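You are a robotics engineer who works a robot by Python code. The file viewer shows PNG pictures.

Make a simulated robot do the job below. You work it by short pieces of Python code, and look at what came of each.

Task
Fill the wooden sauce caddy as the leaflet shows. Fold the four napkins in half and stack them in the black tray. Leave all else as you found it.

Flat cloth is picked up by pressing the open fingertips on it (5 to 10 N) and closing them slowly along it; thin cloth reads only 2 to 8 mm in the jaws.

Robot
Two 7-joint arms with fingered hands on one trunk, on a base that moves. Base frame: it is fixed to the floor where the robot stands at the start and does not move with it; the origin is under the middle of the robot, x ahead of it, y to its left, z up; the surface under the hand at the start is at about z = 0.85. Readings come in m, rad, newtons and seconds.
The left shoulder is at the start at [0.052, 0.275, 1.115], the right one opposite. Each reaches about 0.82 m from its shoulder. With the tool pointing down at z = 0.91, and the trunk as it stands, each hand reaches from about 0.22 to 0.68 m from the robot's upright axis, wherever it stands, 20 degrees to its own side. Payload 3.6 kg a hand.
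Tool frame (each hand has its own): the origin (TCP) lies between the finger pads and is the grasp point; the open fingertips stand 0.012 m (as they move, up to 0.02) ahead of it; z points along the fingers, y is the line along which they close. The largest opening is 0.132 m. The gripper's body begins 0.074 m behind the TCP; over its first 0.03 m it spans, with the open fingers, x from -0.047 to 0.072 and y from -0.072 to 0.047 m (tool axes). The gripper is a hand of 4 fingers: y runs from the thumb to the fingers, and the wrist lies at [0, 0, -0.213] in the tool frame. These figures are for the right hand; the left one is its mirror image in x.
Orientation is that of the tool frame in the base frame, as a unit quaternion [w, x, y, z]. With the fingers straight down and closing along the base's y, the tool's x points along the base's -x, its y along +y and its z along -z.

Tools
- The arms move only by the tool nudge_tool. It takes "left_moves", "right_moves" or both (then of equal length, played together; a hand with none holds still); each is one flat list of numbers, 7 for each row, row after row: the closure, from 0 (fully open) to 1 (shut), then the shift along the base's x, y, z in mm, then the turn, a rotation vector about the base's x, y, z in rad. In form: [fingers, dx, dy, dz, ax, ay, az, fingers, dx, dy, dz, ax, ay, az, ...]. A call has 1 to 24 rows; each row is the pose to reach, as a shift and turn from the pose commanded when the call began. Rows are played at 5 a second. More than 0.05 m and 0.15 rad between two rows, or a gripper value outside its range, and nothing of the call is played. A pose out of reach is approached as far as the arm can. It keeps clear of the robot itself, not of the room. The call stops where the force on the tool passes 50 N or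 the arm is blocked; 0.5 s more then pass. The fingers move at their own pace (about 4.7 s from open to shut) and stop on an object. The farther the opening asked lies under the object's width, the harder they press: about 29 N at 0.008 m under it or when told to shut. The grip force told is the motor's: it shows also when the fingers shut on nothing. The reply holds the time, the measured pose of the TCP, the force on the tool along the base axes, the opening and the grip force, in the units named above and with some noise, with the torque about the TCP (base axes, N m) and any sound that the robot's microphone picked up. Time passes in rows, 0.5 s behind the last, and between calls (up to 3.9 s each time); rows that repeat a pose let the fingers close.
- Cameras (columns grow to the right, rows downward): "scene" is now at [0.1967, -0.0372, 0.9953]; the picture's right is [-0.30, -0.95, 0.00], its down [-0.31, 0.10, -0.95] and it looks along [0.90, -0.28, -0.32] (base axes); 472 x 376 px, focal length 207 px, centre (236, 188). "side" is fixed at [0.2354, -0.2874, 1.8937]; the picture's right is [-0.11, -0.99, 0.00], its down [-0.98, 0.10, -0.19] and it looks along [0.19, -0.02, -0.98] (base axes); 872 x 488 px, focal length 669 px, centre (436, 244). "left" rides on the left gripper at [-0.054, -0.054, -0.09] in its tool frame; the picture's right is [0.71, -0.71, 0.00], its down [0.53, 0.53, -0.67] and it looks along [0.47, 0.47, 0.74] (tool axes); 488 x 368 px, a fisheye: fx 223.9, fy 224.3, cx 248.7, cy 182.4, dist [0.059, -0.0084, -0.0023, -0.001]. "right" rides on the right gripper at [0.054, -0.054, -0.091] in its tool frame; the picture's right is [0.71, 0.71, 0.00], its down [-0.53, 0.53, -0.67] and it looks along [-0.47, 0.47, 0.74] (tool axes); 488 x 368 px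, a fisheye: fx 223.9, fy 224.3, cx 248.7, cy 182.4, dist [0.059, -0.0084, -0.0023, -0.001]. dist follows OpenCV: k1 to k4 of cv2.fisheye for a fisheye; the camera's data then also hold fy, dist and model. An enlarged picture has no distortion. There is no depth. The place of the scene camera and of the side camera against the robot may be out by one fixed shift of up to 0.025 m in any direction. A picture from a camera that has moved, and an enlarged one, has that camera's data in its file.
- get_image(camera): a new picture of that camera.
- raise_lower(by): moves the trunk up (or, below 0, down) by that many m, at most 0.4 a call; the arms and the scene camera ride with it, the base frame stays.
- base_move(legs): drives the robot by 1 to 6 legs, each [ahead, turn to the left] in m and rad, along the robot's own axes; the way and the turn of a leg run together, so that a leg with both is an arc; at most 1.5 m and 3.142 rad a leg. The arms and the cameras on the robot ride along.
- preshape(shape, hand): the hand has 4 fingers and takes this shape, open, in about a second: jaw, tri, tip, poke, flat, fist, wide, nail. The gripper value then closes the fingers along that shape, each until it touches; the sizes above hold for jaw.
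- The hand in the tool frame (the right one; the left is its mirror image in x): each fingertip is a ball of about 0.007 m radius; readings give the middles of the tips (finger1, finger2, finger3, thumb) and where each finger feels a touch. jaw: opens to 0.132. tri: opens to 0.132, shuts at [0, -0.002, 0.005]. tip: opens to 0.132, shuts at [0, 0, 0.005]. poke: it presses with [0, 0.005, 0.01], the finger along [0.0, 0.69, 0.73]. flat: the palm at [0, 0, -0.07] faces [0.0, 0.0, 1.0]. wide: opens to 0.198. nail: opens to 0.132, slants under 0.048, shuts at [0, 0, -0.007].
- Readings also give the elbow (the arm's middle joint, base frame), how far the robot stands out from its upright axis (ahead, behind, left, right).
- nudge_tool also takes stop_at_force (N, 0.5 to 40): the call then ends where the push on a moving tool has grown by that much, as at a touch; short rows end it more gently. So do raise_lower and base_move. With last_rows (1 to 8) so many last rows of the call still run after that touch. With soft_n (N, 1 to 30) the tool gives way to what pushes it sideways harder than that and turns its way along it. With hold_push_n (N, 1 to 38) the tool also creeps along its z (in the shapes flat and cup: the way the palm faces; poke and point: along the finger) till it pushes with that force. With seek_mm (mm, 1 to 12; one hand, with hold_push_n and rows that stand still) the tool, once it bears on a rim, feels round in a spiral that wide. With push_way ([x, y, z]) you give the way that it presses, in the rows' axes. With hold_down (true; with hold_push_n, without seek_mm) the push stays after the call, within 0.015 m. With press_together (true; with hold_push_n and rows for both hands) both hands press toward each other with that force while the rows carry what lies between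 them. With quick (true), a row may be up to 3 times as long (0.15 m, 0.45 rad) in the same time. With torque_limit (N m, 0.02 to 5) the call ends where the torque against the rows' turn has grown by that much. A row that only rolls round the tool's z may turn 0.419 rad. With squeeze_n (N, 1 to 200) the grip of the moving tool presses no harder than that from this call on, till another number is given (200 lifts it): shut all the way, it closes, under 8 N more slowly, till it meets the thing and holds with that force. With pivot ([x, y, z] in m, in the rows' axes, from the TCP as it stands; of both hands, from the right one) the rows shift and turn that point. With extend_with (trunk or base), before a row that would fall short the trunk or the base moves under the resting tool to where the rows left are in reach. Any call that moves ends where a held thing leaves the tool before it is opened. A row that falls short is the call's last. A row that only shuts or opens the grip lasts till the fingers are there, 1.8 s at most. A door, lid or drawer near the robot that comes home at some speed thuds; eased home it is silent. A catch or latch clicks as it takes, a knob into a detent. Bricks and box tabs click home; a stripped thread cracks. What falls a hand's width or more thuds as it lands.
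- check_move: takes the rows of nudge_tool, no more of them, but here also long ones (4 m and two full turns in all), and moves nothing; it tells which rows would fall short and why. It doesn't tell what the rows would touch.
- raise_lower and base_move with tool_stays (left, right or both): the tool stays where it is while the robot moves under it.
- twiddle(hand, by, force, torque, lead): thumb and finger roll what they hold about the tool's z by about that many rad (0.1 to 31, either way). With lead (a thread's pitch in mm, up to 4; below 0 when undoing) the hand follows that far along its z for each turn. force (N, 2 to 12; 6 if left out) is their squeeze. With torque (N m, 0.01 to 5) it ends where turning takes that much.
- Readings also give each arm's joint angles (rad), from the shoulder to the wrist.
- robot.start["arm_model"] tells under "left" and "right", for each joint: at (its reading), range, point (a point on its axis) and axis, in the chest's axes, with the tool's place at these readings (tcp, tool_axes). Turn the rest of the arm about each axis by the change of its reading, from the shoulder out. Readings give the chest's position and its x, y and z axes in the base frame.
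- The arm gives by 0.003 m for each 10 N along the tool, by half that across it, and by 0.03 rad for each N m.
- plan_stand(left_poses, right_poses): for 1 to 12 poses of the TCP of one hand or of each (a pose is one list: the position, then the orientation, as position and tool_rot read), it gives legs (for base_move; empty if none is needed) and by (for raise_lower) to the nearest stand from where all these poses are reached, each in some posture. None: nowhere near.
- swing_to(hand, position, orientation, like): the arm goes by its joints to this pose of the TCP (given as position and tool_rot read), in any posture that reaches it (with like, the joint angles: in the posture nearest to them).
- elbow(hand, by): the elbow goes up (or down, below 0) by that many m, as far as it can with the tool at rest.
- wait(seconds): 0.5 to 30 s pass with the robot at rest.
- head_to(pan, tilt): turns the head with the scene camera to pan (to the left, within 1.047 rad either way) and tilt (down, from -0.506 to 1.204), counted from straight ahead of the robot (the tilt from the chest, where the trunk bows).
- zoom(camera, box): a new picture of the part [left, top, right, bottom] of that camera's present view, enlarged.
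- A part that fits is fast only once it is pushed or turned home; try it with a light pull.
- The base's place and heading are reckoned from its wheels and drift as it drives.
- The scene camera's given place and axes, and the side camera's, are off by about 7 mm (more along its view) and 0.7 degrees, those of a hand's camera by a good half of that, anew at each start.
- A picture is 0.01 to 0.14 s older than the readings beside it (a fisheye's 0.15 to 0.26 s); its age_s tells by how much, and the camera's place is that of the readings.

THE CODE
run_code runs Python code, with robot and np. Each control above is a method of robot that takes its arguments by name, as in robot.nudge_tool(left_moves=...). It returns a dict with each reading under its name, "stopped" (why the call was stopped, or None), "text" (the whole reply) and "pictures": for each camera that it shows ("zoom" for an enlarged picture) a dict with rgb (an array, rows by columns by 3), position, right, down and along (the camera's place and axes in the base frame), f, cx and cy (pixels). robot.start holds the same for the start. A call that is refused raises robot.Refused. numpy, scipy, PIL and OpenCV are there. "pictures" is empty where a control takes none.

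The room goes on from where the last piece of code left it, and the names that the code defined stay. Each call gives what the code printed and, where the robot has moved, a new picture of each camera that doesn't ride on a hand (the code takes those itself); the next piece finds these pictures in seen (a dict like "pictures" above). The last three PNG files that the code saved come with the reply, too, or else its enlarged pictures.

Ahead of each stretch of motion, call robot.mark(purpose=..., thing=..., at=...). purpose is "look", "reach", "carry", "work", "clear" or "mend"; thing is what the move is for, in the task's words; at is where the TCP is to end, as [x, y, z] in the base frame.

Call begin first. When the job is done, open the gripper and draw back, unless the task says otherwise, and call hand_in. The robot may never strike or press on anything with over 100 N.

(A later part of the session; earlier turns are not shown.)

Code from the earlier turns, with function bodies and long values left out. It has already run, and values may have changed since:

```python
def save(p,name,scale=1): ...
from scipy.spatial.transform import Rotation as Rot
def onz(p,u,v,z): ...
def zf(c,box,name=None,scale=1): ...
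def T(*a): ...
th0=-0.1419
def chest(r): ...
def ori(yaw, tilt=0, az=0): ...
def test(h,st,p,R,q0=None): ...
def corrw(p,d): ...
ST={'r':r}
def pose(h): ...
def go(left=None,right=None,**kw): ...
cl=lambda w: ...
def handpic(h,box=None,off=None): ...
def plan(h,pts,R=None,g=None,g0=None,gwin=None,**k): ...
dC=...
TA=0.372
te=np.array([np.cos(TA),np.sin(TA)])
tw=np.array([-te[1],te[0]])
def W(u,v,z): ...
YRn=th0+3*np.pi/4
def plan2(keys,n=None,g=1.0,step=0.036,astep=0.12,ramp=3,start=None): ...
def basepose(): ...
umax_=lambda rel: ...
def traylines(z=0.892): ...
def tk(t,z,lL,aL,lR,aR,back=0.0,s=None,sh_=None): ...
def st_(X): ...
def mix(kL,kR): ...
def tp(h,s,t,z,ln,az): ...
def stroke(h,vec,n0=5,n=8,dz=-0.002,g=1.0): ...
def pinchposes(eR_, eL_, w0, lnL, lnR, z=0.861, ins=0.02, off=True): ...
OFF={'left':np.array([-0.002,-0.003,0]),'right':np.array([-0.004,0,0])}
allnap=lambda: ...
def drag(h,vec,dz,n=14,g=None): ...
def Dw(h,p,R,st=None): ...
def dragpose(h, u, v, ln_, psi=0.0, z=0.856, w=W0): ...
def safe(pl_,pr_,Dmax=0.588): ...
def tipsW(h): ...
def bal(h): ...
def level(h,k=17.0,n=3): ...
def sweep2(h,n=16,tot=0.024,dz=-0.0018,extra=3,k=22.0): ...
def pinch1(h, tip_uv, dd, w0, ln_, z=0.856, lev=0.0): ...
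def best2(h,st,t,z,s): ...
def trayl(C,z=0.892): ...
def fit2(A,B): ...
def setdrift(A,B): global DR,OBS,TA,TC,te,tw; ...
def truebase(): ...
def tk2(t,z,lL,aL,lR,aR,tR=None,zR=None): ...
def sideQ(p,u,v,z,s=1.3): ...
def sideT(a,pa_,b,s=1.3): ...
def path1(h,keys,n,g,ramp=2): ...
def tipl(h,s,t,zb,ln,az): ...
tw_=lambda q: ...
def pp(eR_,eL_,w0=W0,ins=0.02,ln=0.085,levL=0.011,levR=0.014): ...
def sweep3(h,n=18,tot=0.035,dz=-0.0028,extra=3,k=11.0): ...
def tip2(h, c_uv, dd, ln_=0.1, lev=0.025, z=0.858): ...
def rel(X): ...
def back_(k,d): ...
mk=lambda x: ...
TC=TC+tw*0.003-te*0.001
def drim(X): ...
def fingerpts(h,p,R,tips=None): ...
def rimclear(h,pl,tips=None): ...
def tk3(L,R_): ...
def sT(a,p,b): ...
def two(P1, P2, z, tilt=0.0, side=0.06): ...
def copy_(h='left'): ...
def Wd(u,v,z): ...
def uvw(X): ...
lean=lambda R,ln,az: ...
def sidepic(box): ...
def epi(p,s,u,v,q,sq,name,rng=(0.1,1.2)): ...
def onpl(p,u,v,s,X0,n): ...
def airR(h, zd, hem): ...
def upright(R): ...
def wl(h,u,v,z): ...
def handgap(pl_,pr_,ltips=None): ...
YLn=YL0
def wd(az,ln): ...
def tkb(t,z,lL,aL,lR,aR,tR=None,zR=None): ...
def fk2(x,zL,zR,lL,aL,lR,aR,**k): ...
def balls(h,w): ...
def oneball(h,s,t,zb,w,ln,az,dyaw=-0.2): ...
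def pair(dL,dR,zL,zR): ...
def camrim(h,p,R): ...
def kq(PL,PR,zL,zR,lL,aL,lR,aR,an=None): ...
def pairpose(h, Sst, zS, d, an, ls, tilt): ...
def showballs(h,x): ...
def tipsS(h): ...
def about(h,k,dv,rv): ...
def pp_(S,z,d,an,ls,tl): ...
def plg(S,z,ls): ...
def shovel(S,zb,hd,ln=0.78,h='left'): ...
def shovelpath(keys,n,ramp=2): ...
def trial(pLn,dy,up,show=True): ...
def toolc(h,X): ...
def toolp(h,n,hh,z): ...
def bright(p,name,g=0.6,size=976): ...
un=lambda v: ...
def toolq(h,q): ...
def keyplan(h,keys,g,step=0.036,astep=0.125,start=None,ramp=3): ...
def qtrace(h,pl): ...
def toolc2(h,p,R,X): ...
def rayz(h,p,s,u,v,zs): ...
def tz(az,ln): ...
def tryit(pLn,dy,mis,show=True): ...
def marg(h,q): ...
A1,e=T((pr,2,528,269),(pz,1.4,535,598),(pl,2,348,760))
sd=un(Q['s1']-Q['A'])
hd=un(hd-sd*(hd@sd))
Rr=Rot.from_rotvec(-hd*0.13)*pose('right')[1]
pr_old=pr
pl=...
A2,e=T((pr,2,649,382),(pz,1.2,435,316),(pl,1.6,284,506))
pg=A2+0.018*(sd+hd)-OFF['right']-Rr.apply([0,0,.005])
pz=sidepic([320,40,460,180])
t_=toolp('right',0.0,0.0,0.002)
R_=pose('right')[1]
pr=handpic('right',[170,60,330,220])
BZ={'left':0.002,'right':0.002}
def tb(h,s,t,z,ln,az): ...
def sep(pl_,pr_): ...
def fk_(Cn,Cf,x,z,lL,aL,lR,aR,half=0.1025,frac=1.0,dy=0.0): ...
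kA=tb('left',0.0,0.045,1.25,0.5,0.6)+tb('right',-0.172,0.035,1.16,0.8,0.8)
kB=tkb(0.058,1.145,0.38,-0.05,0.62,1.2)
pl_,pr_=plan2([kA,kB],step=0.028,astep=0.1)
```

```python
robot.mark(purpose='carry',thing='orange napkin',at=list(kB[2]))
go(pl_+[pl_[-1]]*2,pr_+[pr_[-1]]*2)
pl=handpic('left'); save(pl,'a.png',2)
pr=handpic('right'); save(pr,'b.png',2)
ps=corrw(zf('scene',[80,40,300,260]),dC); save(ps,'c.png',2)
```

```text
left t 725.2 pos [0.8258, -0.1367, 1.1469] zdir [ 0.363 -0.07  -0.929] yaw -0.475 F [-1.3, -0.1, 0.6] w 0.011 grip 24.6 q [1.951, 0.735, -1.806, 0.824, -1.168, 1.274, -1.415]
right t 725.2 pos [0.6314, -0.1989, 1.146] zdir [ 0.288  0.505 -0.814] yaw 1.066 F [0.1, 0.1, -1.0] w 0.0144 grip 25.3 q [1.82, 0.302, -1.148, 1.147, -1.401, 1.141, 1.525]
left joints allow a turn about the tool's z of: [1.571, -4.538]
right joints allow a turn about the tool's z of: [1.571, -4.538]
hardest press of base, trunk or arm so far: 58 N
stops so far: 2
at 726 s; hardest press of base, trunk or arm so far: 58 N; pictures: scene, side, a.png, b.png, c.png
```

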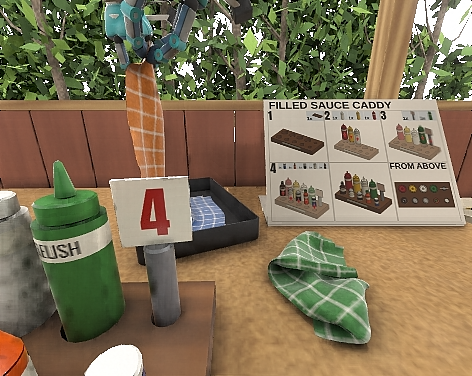

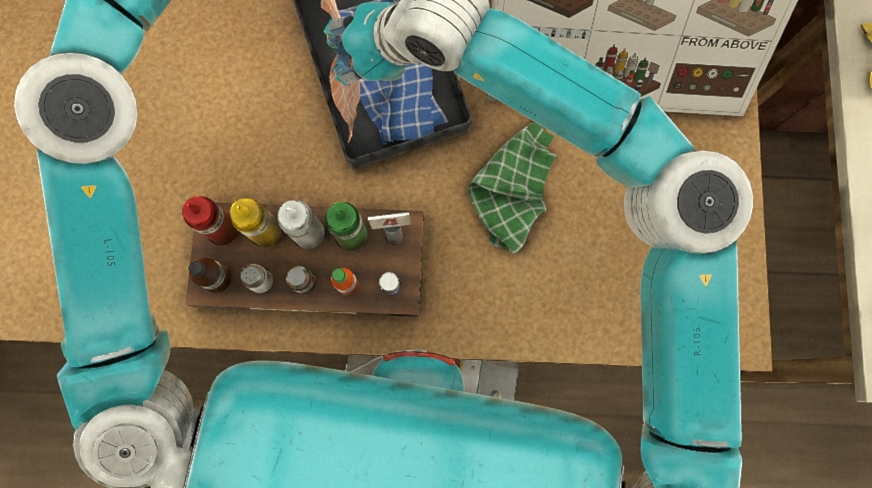

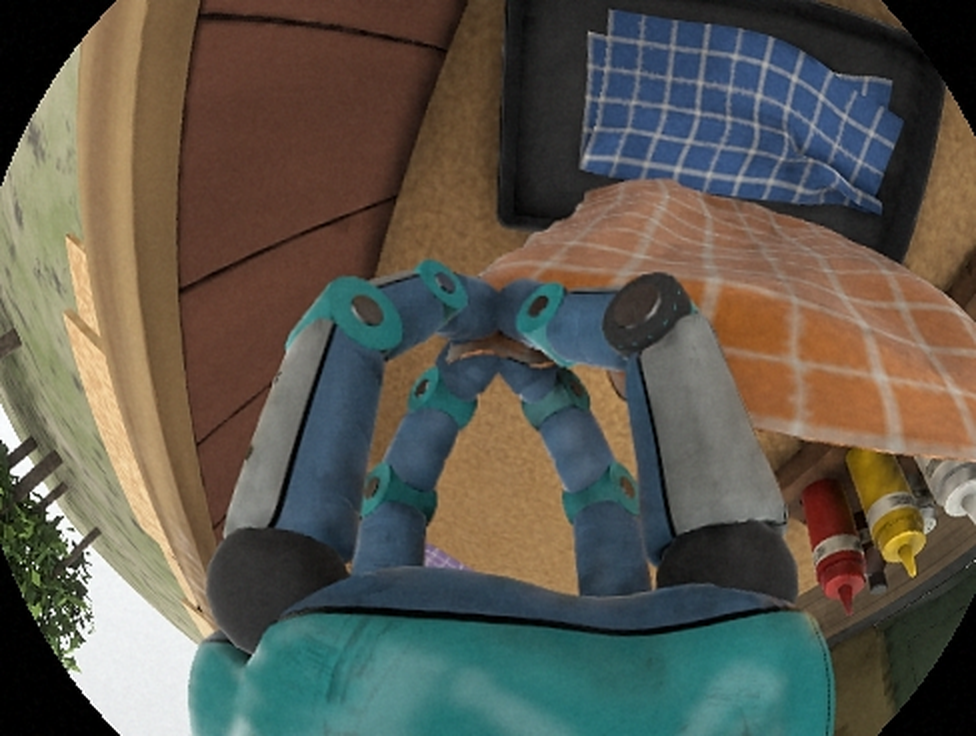

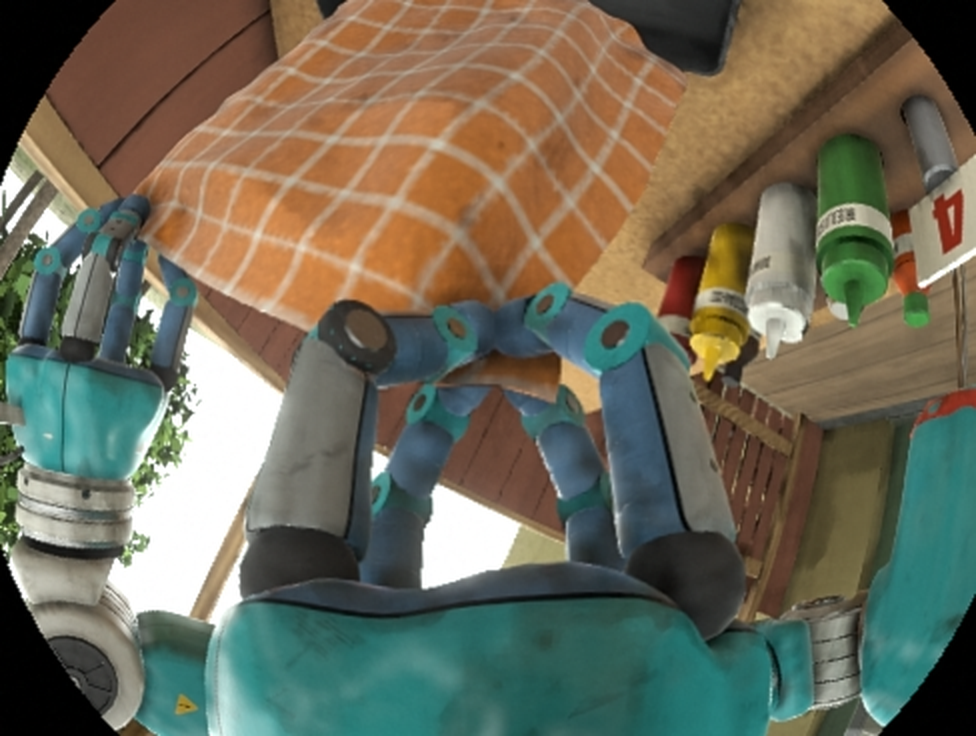

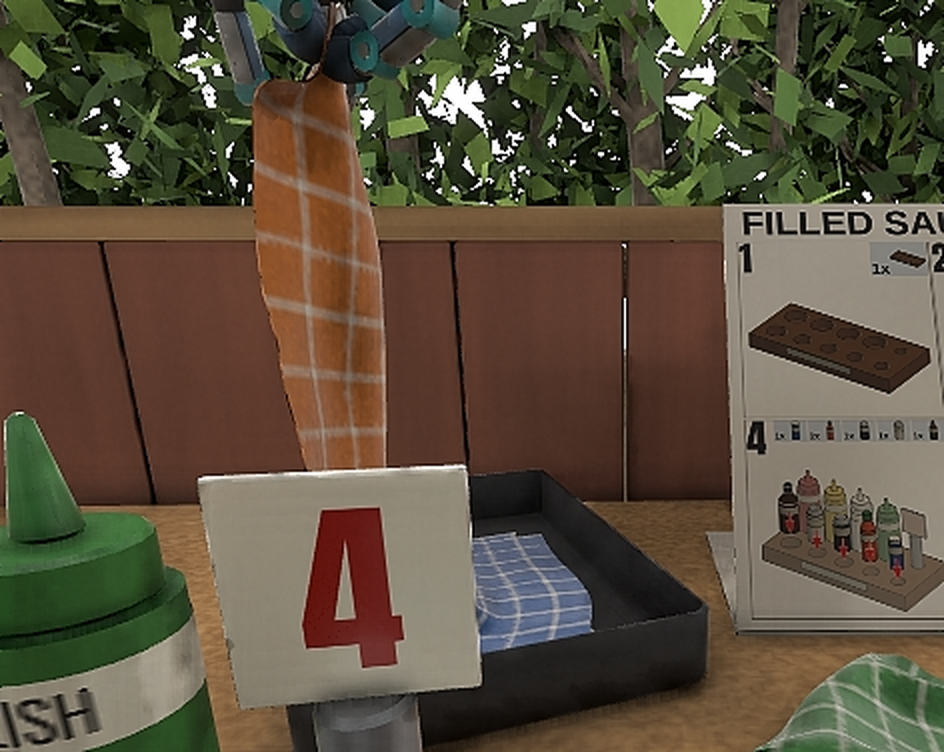

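```python
pl=handpic('left',[260,60,480,170]); save(pl,'a.png',2)
pr=handpic('right',[130,0,360,90]); save(pr,'b.png',2)
pz=sidepic([290,0,480,170]); save(pz,'c.png',1.3)
```

```text
at 726 s; hardest press of base, trunk or arm so far: 58 N; pictures: a.png, b.png, c.png
```

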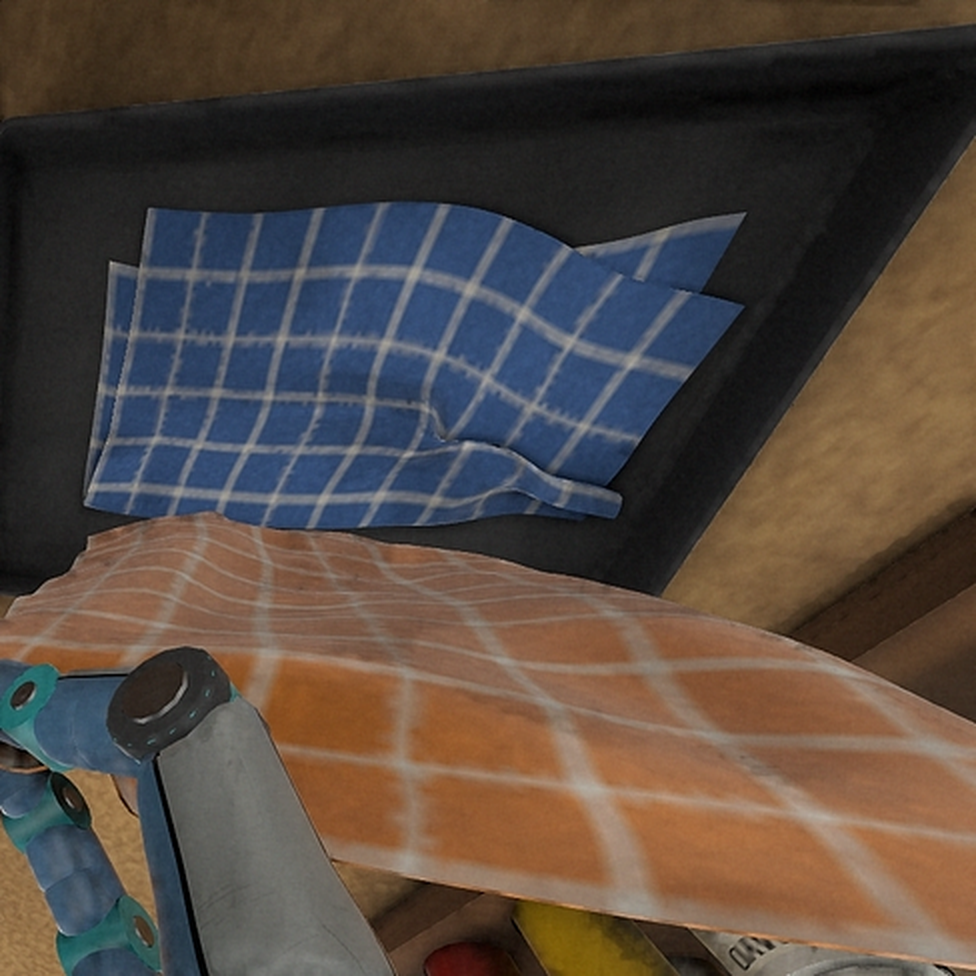

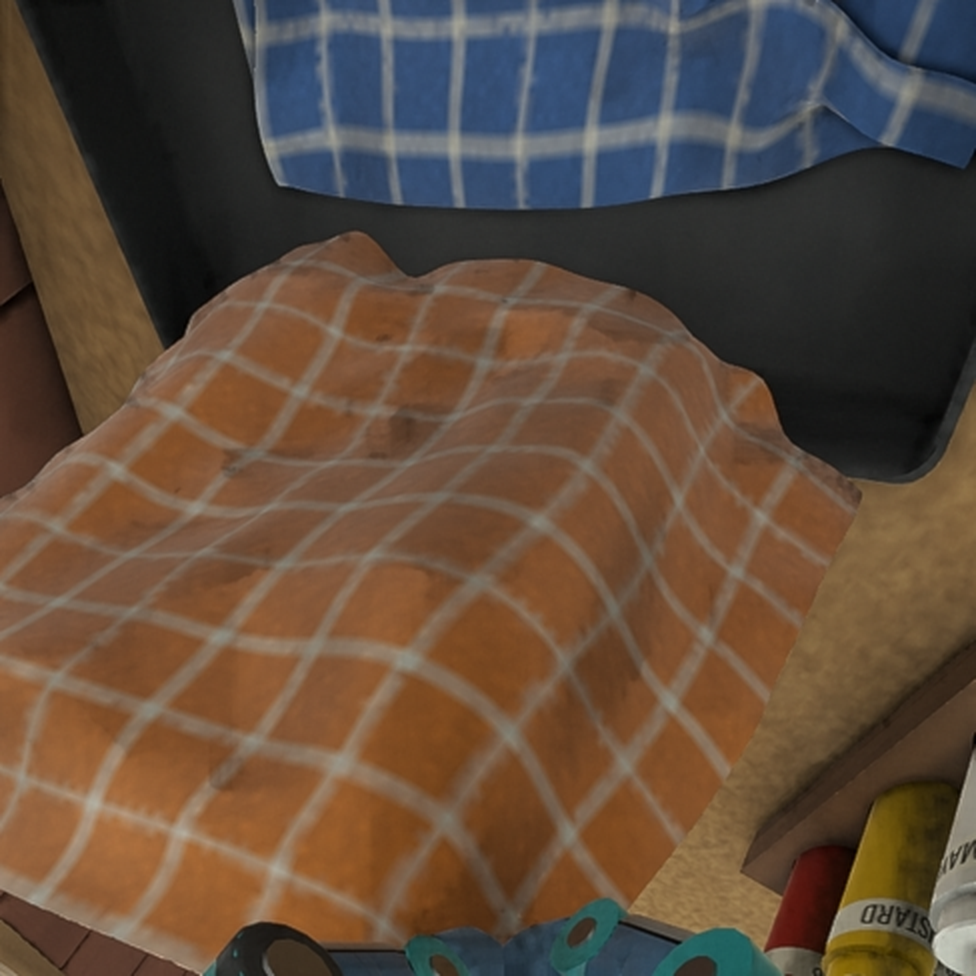

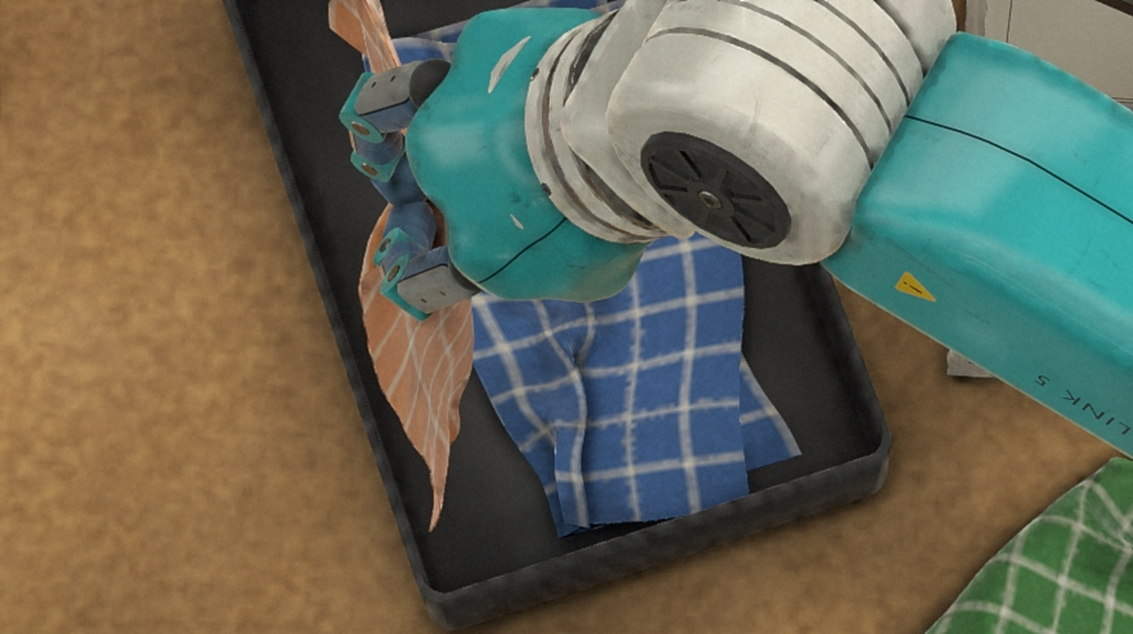

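```python
def stz(X): return np.r_[st_(X),X[2]].round(3)
X,e=T((pr,2,860,497),(pz,1.3,431,532)); print('near',stz(X),e)
X,e=T((pr,2,358,232),(pl,2,215,513)); print('wave',stz(X),e)
X,e=T((pr,2,200,305),(pl,2,88,536)); print('far?',stz(X),e)
for u,v in((860,497),(765,385),(690,335),(625,288),(545,262),(460,260),(412,277),(358,232),(290,252),(200,305)):
    print((u,v),stz(onz(pr,u/2,v/2,0.922)))
print(stz(onz(pl,44,268,0.922)),stz(onz(pz,431/1.3,532/1.3,0.922)))
print('blue',[stz(onz(pl,u/2,v/2,0.858)) for u,v in((148,208),(110,262),(85,505),(300,528),(620,516),(743,305),(747,212),(400,202))])
```

```text
near [-0.142  0.089  0.93 ] [2.1 2.1]
wave [0.035 0.043 0.917] [1.2 1.2]
far? [0.092 0.055 0.939] [1.5 1.5]
(860, 497) [-0.14   0.095  0.922]
(765, 385) [-0.103  0.069  0.922]
(690, 335) [-0.079  0.059  0.922]
(625, 288) [-0.058  0.05   0.922]
(545, 262) [-0.032  0.046  0.922]
(460, 260) [-0.004  0.047  0.922]
(412, 277) [0.014 0.052 0.922]
(358, 232) [0.032 0.042 0.922]
(290, 252) [0.06  0.048 0.922]
(200, 305) [0.109 0.064 0.922]
[0.095 0.056 0.922] [-0.141  0.088  0.922]
blue [array([ 0.096, -0.082,  0.858]), array([ 0.111, -0.063,  0.858]), array([0.108, 0.05 , 0.858]), array([-0.013,  0.053,  0.858]), array([-0.149,  0.037,  0.858]), array([-0.149, -0.043,  0.858]), array([-0.133, -0.071,  0.858]), array([-0.012, -0.08 ,  0.858])]
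at 726 s; hardest press of base, trunk or arm so far: 58 N; pictures: none, as the robot has not moved
```

```python
k1=tkb(0.066,1.088,0.33,-0.05,0.5,1.15,tR=0.055); k2=tkb(0.036,1.062,0.38,-0.1,0.45,1.15,tR=0.027)
pl_,pr_=plan2([k1,k2],step=0.018); print(len(pl_),sep(pl_,pr_))
if safe(pl_,pr_):
    robot.mark(purpose='work',thing='orange napkin (lay and fold it in the tray)',at=list(k2[2]))
    go(pl_,pr_)
    pl=handpic('left'); save(pl,'a.png',2)
    pr=handpic('right'); save(pr,'b.png',2)
    pz=sidepic([290,0,480,170]); save(pz,'c.png',1.3)
```

```text
9 [0.205 0.205 0.205 0.205 0.205 0.205 0.205 0.205 0.205]
left Dmax 0.574 q2min 0.68 clear [0.287 0.28  0.346 0.195] g 1.0 1.0
right Dmax 0.543 q2min 0.24 clear [0.144 0.123 0.196 0.209] g 1.0 1.0
every row is in reach
left t 728.1 pos [0.8324, -0.1587, 1.0641] zdir [ 0.361 -0.085 -0.929] yaw -0.476 F [-1.1, 0.2, 0.1] w 0.011 grip 25.3 q [1.845, 0.682, -1.854, 0.873, -1.18, 1.107, -1.342]
right t 728.1 pos [0.6406, -0.2297, 1.0643] zdir [ 0.232  0.369 -0.9  ] yaw 1.066 F [0.2, 0.3, -0.6] w 0.0144 grip 25.5 q [1.752, 0.264, -1.258, 1.1, -1.435, 1.187, 1.468]
left joints allow a turn about the tool's z of: [1.571, -4.538]
right joints allow a turn about the tool's z of: [1.571, -4.363]
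hardest press of base, trunk or arm so far: 58 N
stops so far: 2
at 728 s; hardest press of base, trunk or arm so far: 58 N; pictures: scene, side, a.png, b.png, c.png
```

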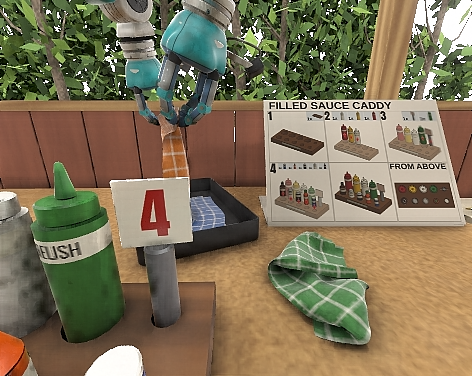

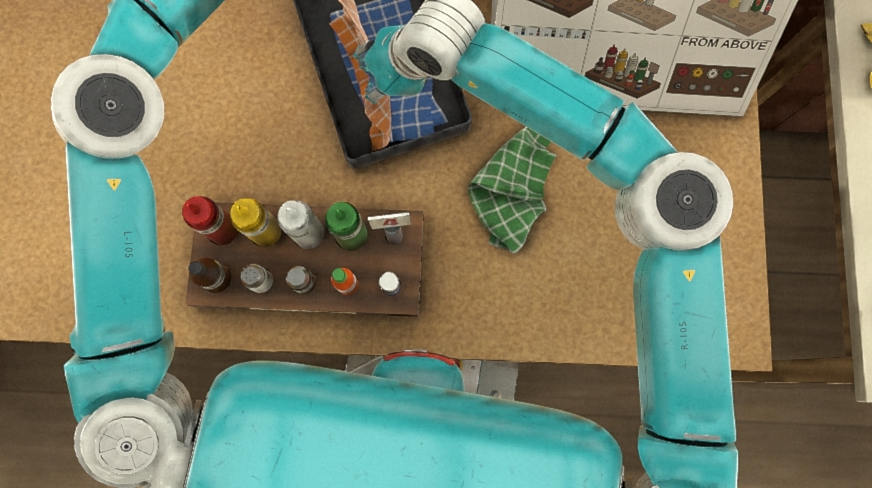

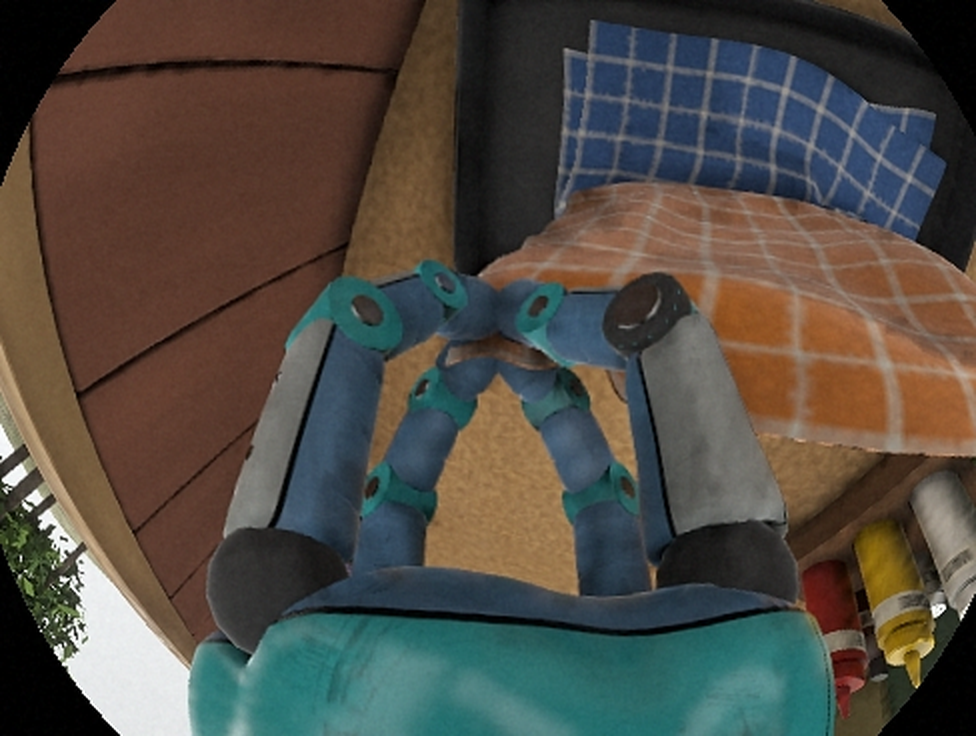

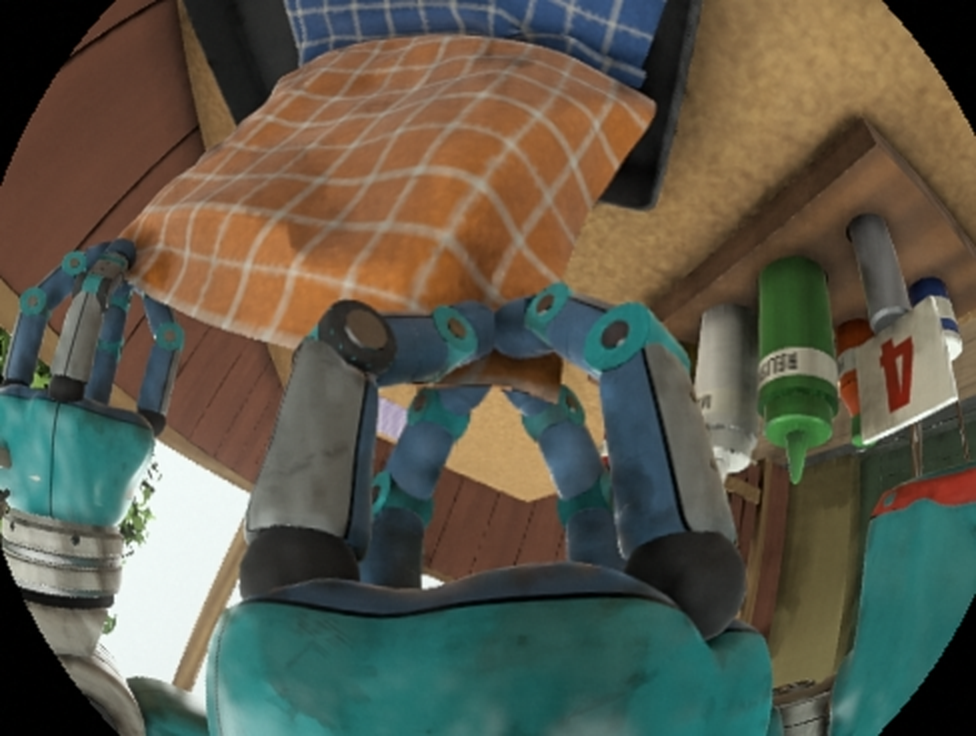

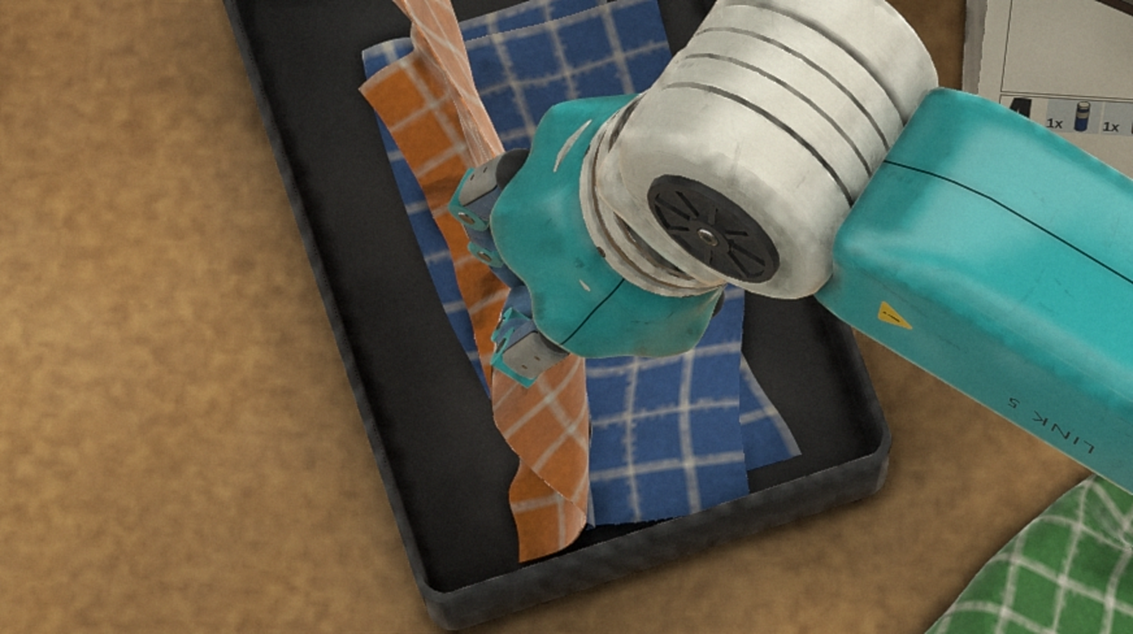

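```python
print(stz(onz(pz,358/1.3,90/1.3,0.858)),stz(onz(pz,520/1.3,562/1.3,0.856)),'blue far corner',stz(onz(pz,361/1.3,50/1.3,0.858)))
SL,SR=0.086,-0.119
k3=tkb(-0.018,1.018,0.5,-0.2,0.33,1.0,tR=-0.021); k4=tkb(-0.07,0.968,0.67,-0.25,0.22,0.7)
pl_,pr_=plan2([k3,k4],step=0.018); print(len(pl_),sep(pl_,pr_))
if safe(pl_,pr_):
    go(pl_,pr_)
    pl=handpic('left'); save(pl,'a.png',2)
    pr=handpic('right'); save(pr,'b.png',2)
    pz=sidepic([290,0,480,170]); save(pz,'c.png',1.3)
```

```text
[0.091 0.058 0.858] [-0.141  0.057  0.856] blue far corner [0.109 0.051 0.858]
11 [0.205 0.205 0.205 0.205 0.205 0.205 0.205 0.205 0.205 0.205 0.205]
left Dmax 0.579 q2min 0.44 clear [0.226 0.283 0.34  0.13 ] g 1.0 1.0
right Dmax 0.565 q2min 0.23 clear [0.145 0.127 0.203 0.181] g 1.0 1.0
every row is in reach
left t 731.1 pos [0.8642, -0.2582, 0.9695] zdir [ 0.57  -0.241 -0.785] yaw -0.479 F [-1.3, 0.0, 0.1] w 0.011 grip 25.0 q [1.686, 0.457, -1.909, 0.785, -1.379, 0.646, -1.093]
right t 731.1 pos [0.6712, -0.3204, 0.9697] zdir [ 0.181  0.111 -0.977] yaw 1.069 F [0.3, 0.4, -0.4] w 0.0146 grip 25.1 q [1.667, 0.223, -1.412, 0.911, -1.496, 1.274, 1.285]
left joints allow a turn about the tool's z of: [1.92, -4.363]
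right joints allow a turn about the tool's z of: [1.745, -4.189]
hardest press of base, trunk or arm so far: 58 N
stops so far: 2
at 731 s; hardest press of base, trunk or arm so far: 58 N; pictures: scene, side, a.png, b.png, c.png
```

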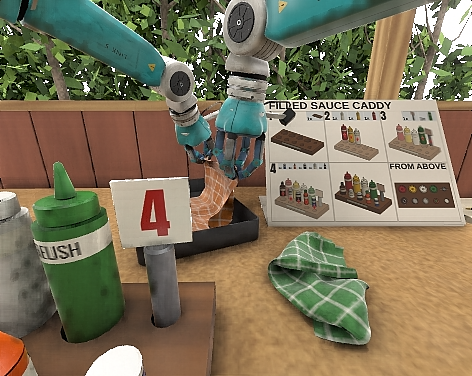

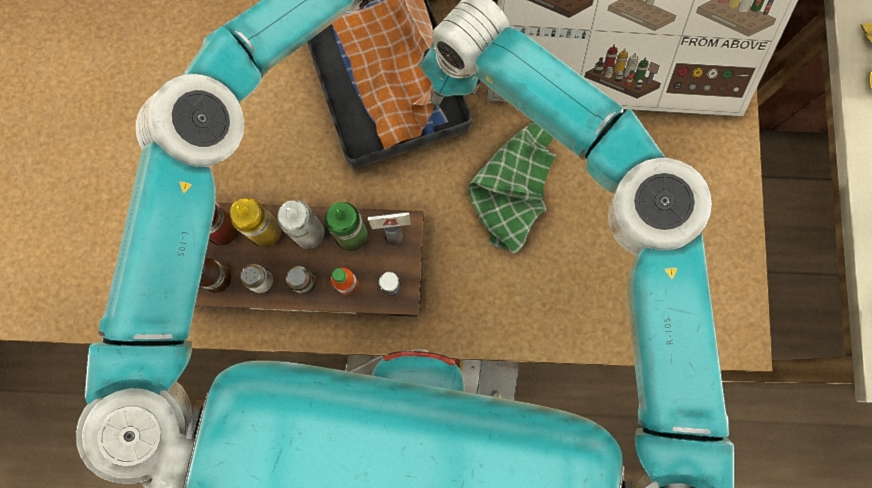

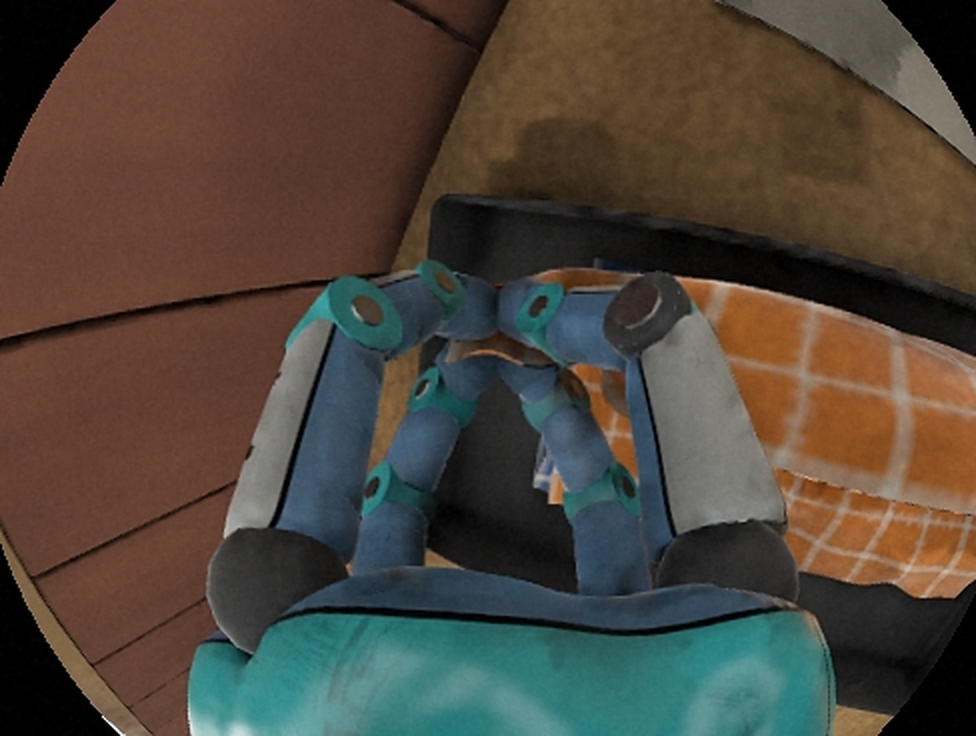

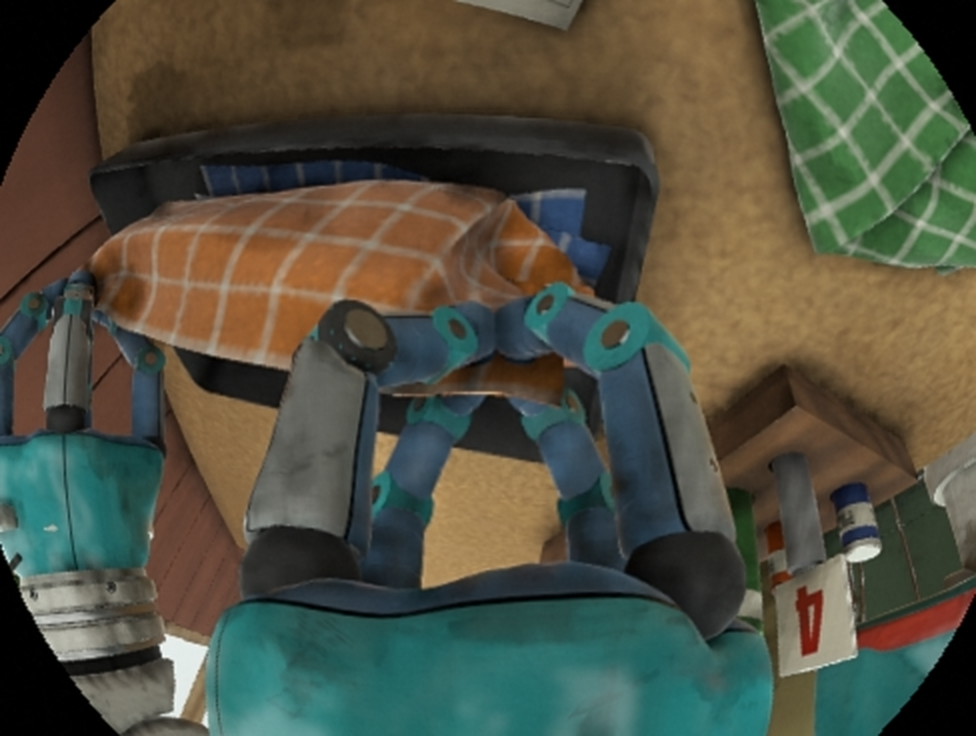

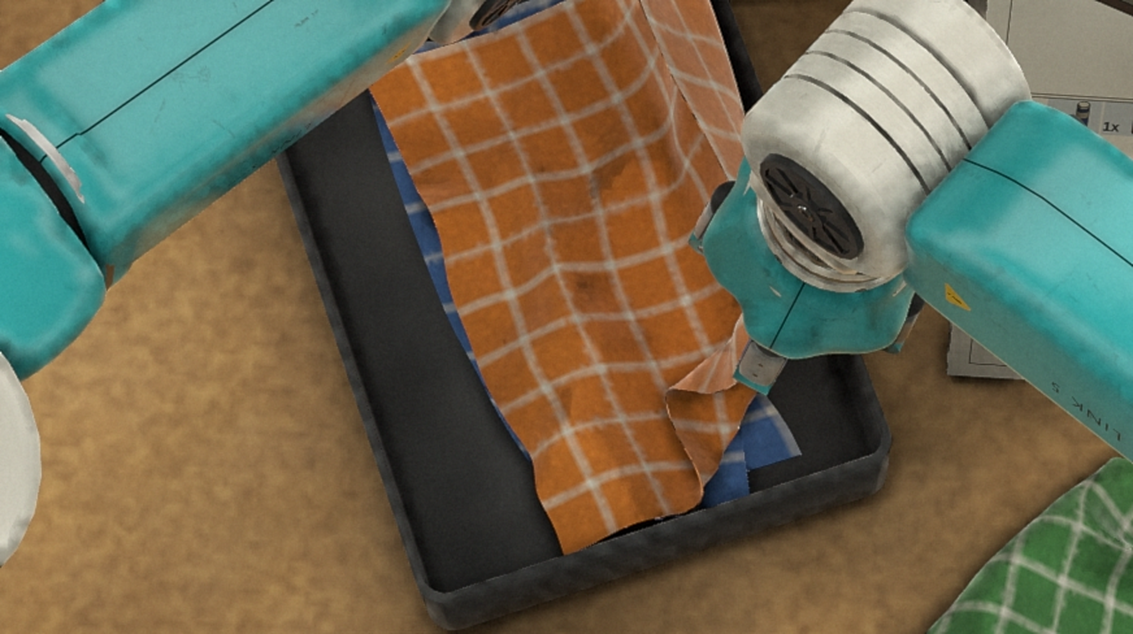

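```python
ps=corrw(zf('scene',[175,140,270,250]),dC); bright(ps,'a.png',0.75)
pz2=sidepic([380,60,470,150]); save(pz2,'b.png',1.3)
pr2=handpic('right',[190,70,330,200]); bright(pr2,'c.png',0.8)
print(stz(onz(pz,565/1.3,555/1.3,0.858)),stz(onz(pz,368/1.3,88/1.3,0.858)),stz(onz(pl,550/2,503/2,0.858)))
```

```text
[-0.145  0.038  0.858] [0.09  0.054 0.858] [0.097 0.053 0.858]
at 731 s; hardest press of base, trunk or arm so far: 58 N; pictures: a.png, b.png, c.png
```

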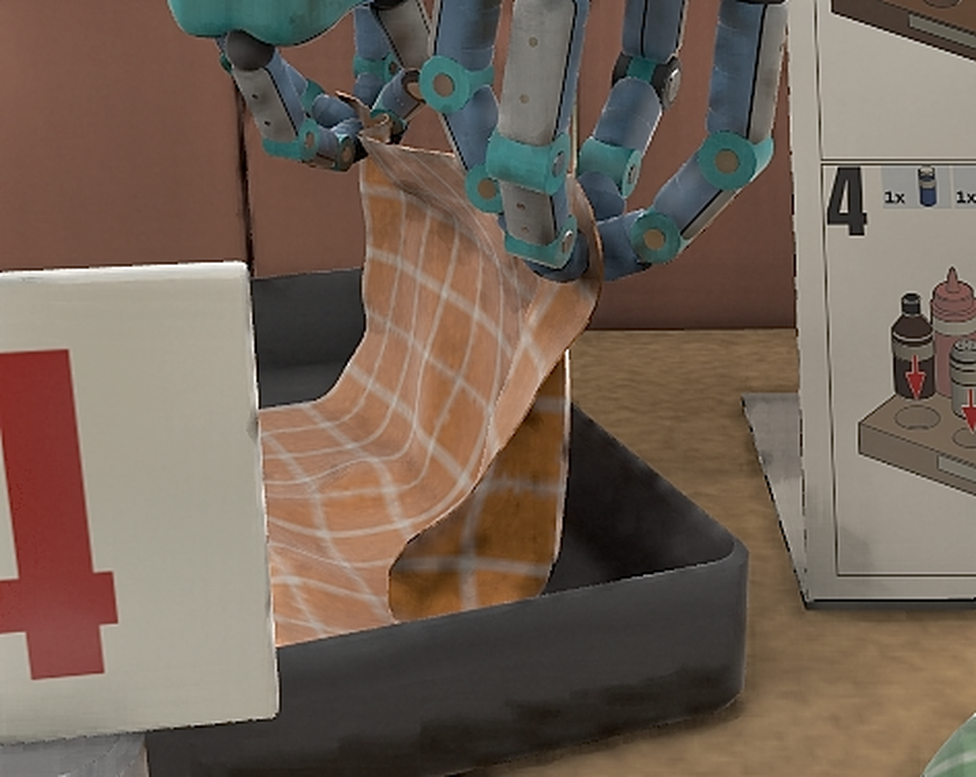

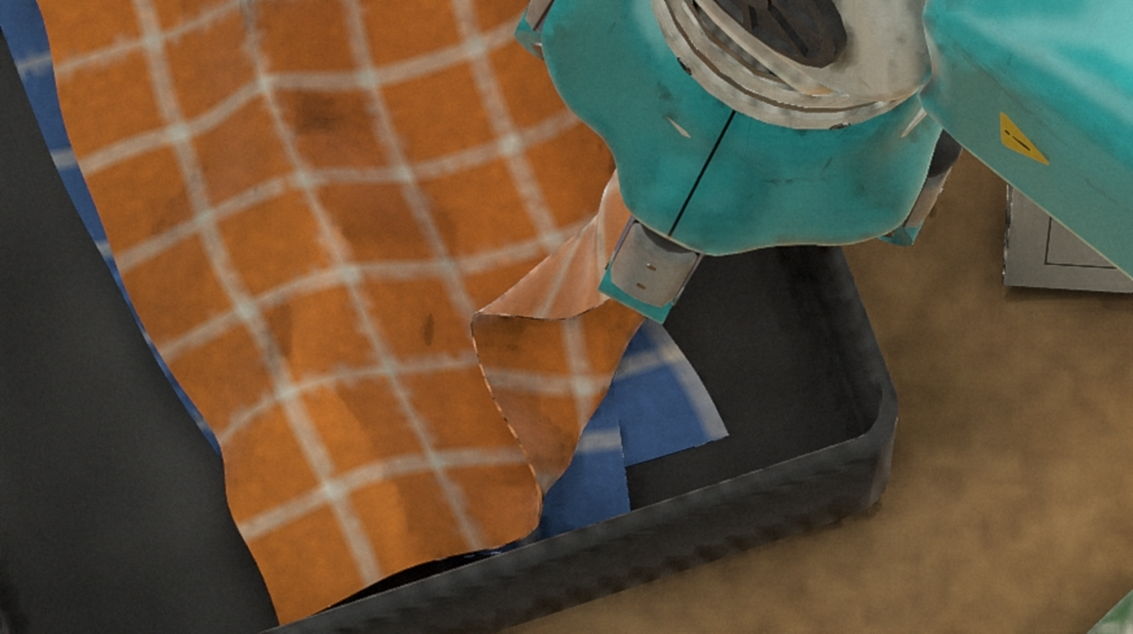

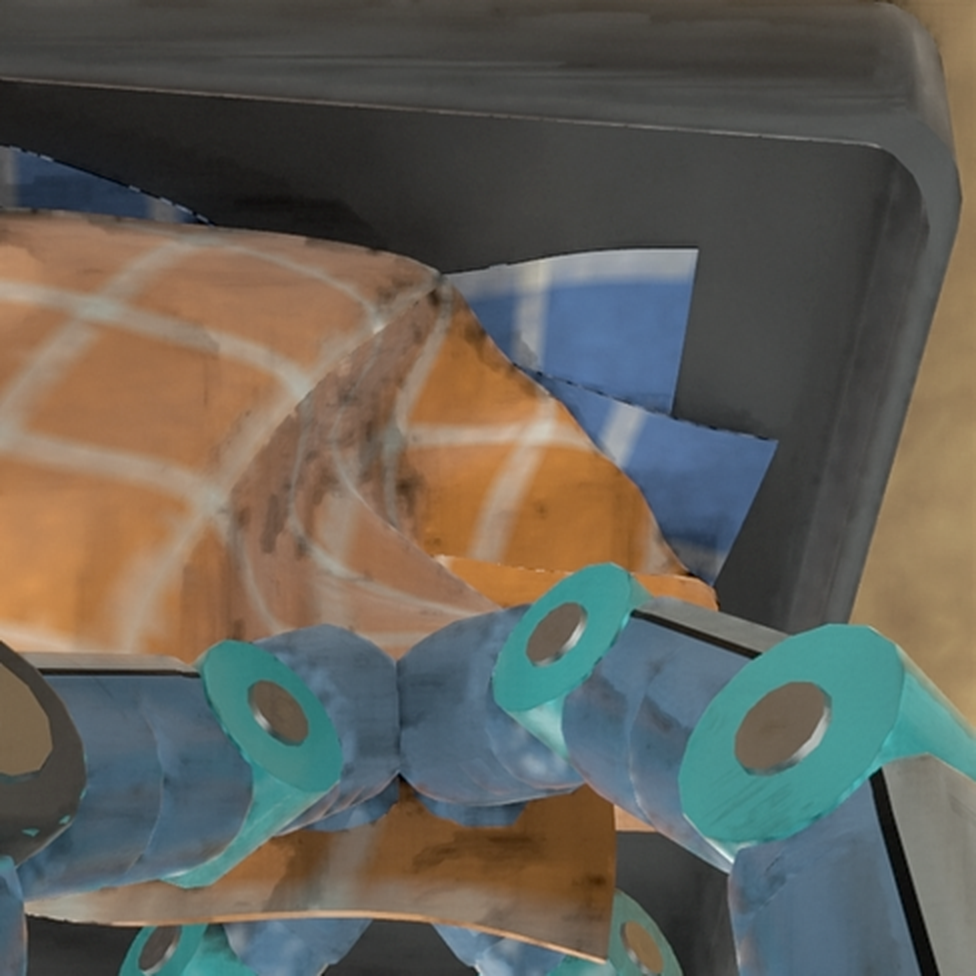

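```python
sAZ=np.arctan2(te[1],te[0]); print(sAZ)
def LA(a,b):   # lean along s, lean along t -> ln, az
    return float(np.hypot(a,b)),float(sAZ+np.arctan2(b,a))
def minlean(h,s,t,z,b,D=0.583):
    for a in np.arange(-0.2,1.1,0.02):
        p,R=tb(h,s,t,z,*LA(a,b))
        if Dw(h,p,R)<D:
            q,e,er=test(h,chest(ST['r']),p,R,np.array(ST['r'][h+'_joint angles'])); return round(a,2),round(q[1],2),round(e,3)
for t,z in((0.055,1.088),(0.025,1.06),(-0.02,1.018),(-0.07,0.968),(-0.04,0.948),(0.0,0.92),(0.03,0.88),(0.06,0.88)):
    print(t,z,'R',[minlean('right',-0.119,t,z,b) for b in(0.3,0,-0.2,-0.35)],'L',[minlean('left',0.086,t,z,b) for b in(0,-0.2,-0.4)])
```

```text
0.43064664409277076
0.055 1.088 R [(np.float64(0.2), np.float64(0.07), np.float64(0.0)), (np.float64(0.28), np.float64(0.01), np.float64(0.0)), (np.float64(0.32), np.float64(-0.07), np.float64(0.0)), (np.float64(0.38), np.float64(-0.12), np.float64(0.0))] L [(np.float64(0.36), np.float64(0.59), np.float64(0.0)), (np.float64(0.24), np.float64(0.69), np.float64(0.0)), (np.float64(0.12), np.float64(0.76), np.float64(0.0))]
0.025 1.06 R [(np.float64(0.16), np.float64(0.1), np.float64(0.0)), (np.float64(0.22), np.float64(0.03), np.float64(0.0)), (np.float64(0.26), np.float64(-0.04), np.float64(0.0)), (np.float64(0.3), np.float64(-0.1), np.float64(0.0))] L [(np.float64(0.44), np.float64(0.51), np.float64(0.0)), (np.float64(0.3), np.float64(0.62), np.float64(0.0)), (np.float64(0.18), np.float64(0.7), np.float64(0.0))]
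-0.02 1.018 R [(np.float64(0.14), np.float64(0.16), np.float64(0.0)), (np.float64(0.16), np.float64(0.07), np.float64(0.0)), (np.float64(0.2), np.float64(0.01), np.float64(0.0)), (np.float64(0.22), np.float64(-0.06), np.float64(0.0))] L [(np.float64(0.64), np.float64(0.37), np.float64(0.0)), (np.float64(0.44), np.float64(0.49), np.float64(0.0)), (np.float64(0.3), np.float64(0.59), np.float64(0.0))]
-0.07 0.968 R [(np.float64(0.14), np.float64(0.21), np.float64(0.0)), (np.float64(0.14), np.float64(0.13), np.float64(0.0)), (np.float64(0.16), np.float64(0.07), np.float64(0.0)), (np.float64(0.18), np.float64(0.0), np.float64(0.0))] L [None, (np.float64(0.74), np.float64(0.29), np.float64(0.0)), (np.float64(0.52), np.float64(0.43), np.float64(0.0))]
-0.04 0.948 R [(np.float64(0.14), np.float64(0.15), np.float64(0.0)), (np.float64(0.14), np.float64(0.06), np.float64(0.0)), (np.float64(0.18), np.float64(-0.0), np.float64(0.0)), (np.float64(0.22), np.float64(-0.05), np.float64(0.0))] L [(np.float64(0.84), np.float64(0.22), np.float64(0.0)), (np.float64(0.56), np.float64(0.39), np.float64(0.0)), (np.float64(0.4), np.float64(0.51), np.float64(0.0))]
0.0 0.92 R [(np.float64(0.16), np.float64(0.08), np.float64(0.0)), (np.float64(0.18), np.float64(-0.02), np.float64(0.0)), (np.float64(0.22), np.float64(-0.1), np.float64(0.0)), (np.float64(0.28), np.float64(-0.15), np.float64(0.0))] L [(np.float64(0.58), np.float64(0.35), np.float64(0.0)), (np.float64(0.4), np.float64(0.49), np.float64(0.0)), (np.float64(0.26), np.float64(0.58), np.float64(0.0))]
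0.03 0.88 R [(np.float64(0.2), np.float64(0.01), np.float64(0.0)), (np.float64(0.24), np.float64(-0.09), np.float64(0.0)), (np.float64(0.3), np.float64(-0.16), np.float64(0.0)), (np.float64(0.38), np.float64(-0.22), np.float64(0.0))] L [(np.float64(0.48), np.float64(0.4), np.float64(0.0)), (np.float64(0.32), np.float64(0.52), np.float64(0.0)), (np.float64(0.22), np.float64(0.62), np.float64(0.0))]
0.06 0.88 R [(np.float64(0.22), np.float64(-0.04), np.float64(0.0)), (np.float64(0.28), np.float64(-0.14), np.float64(0.0)), (np.float64(0.36), np.float64(-0.21), np.float64(0.0)), (np.float64(0.44), np.float64(-0.28), np.float64(0.0))] L [(np.float64(0.36), np.float64(0.49), np.float64(0.0)), (np.float64(0.24), np.float64(0.6), np.float64(0.0)), (np.float64(0.14), np.float64(0.68), np.float64(0.0))]
at 731 s; hardest press of base, trunk or arm so far: 58 N; pictures: none, as the robot has not moved
```

```python
def K(tL,zL,aL,bL,tR,zR,aR,bR,yR=0.0,yL=0.0,sL=None,sR=None):
    out=()
    for h,s,t,z,a,b,y in(('left',SL if sL is None else sL,tL,zL,aL,bL,yL),('right',SR if sR is None else sR,tR,zR,aR,bR,yR)):
        p,R=tp(h,s,t,z,*LA(a,b)); R=R*Rot.from_rotvec([0,0,-y]); out+=(p-R.apply([0,0,BZ[h]]),R)
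    return out
ka=K(-0.018,1.018,0.42,-0.28,-0.02,1.02,0.22,-0.08,0.25); kb=K(0.036,1.066,0.34,-0.19,0.024,1.068,0.28,-0.12,0.45)
pl_,pr_=plan2([ka,kb],step=0.02); print(len(pl_),sep(pl_,pr_),handgap(pl_,pr_).min())
if safe(pl_,pr_):
    robot.mark(purpose='mend',thing='orange napkin (tuck at its near edge)',at=list(kb[2]))
    go(pl_,pr_)
    pr=handpic('right'); save(pr,'b.png',2)
    pz=sidepic([290,0,480,170]); save(pz,'c.png',1.3)
    ps=corrw(zf('scene',[140,100,270,250]),dC); bright(ps,'a.png',0.75)
```

```text
10 [0.204 0.205 0.205 0.205 0.205 0.205 0.205 0.205 0.205 0.205] 0.05
left Dmax 0.578 q2min 0.46 clear [0.229 0.285 0.339 0.133] g 1.0 1.0
right Dmax 0.574 q2min 0.03 clear [0.143 0.124 0.228 0.178] g 1.0 1.0
right hand would fall short: row 7, 8, 9, 10 (row 7: the arm would meet the robot's body; short by 0.004 m and 0.017 rad; no clear posture reaches the last pose from here; it does with the base 0.1 m ahead and 0.0 to the left; it does with the tool turned by [-0.017, -0.262, 0.0] rad about the base axes; with extend_with the robot looks for a place from which the rows are in reach)
at 731 s; hardest press of base, trunk or arm so far: 58 N; pictures: scene, side
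```

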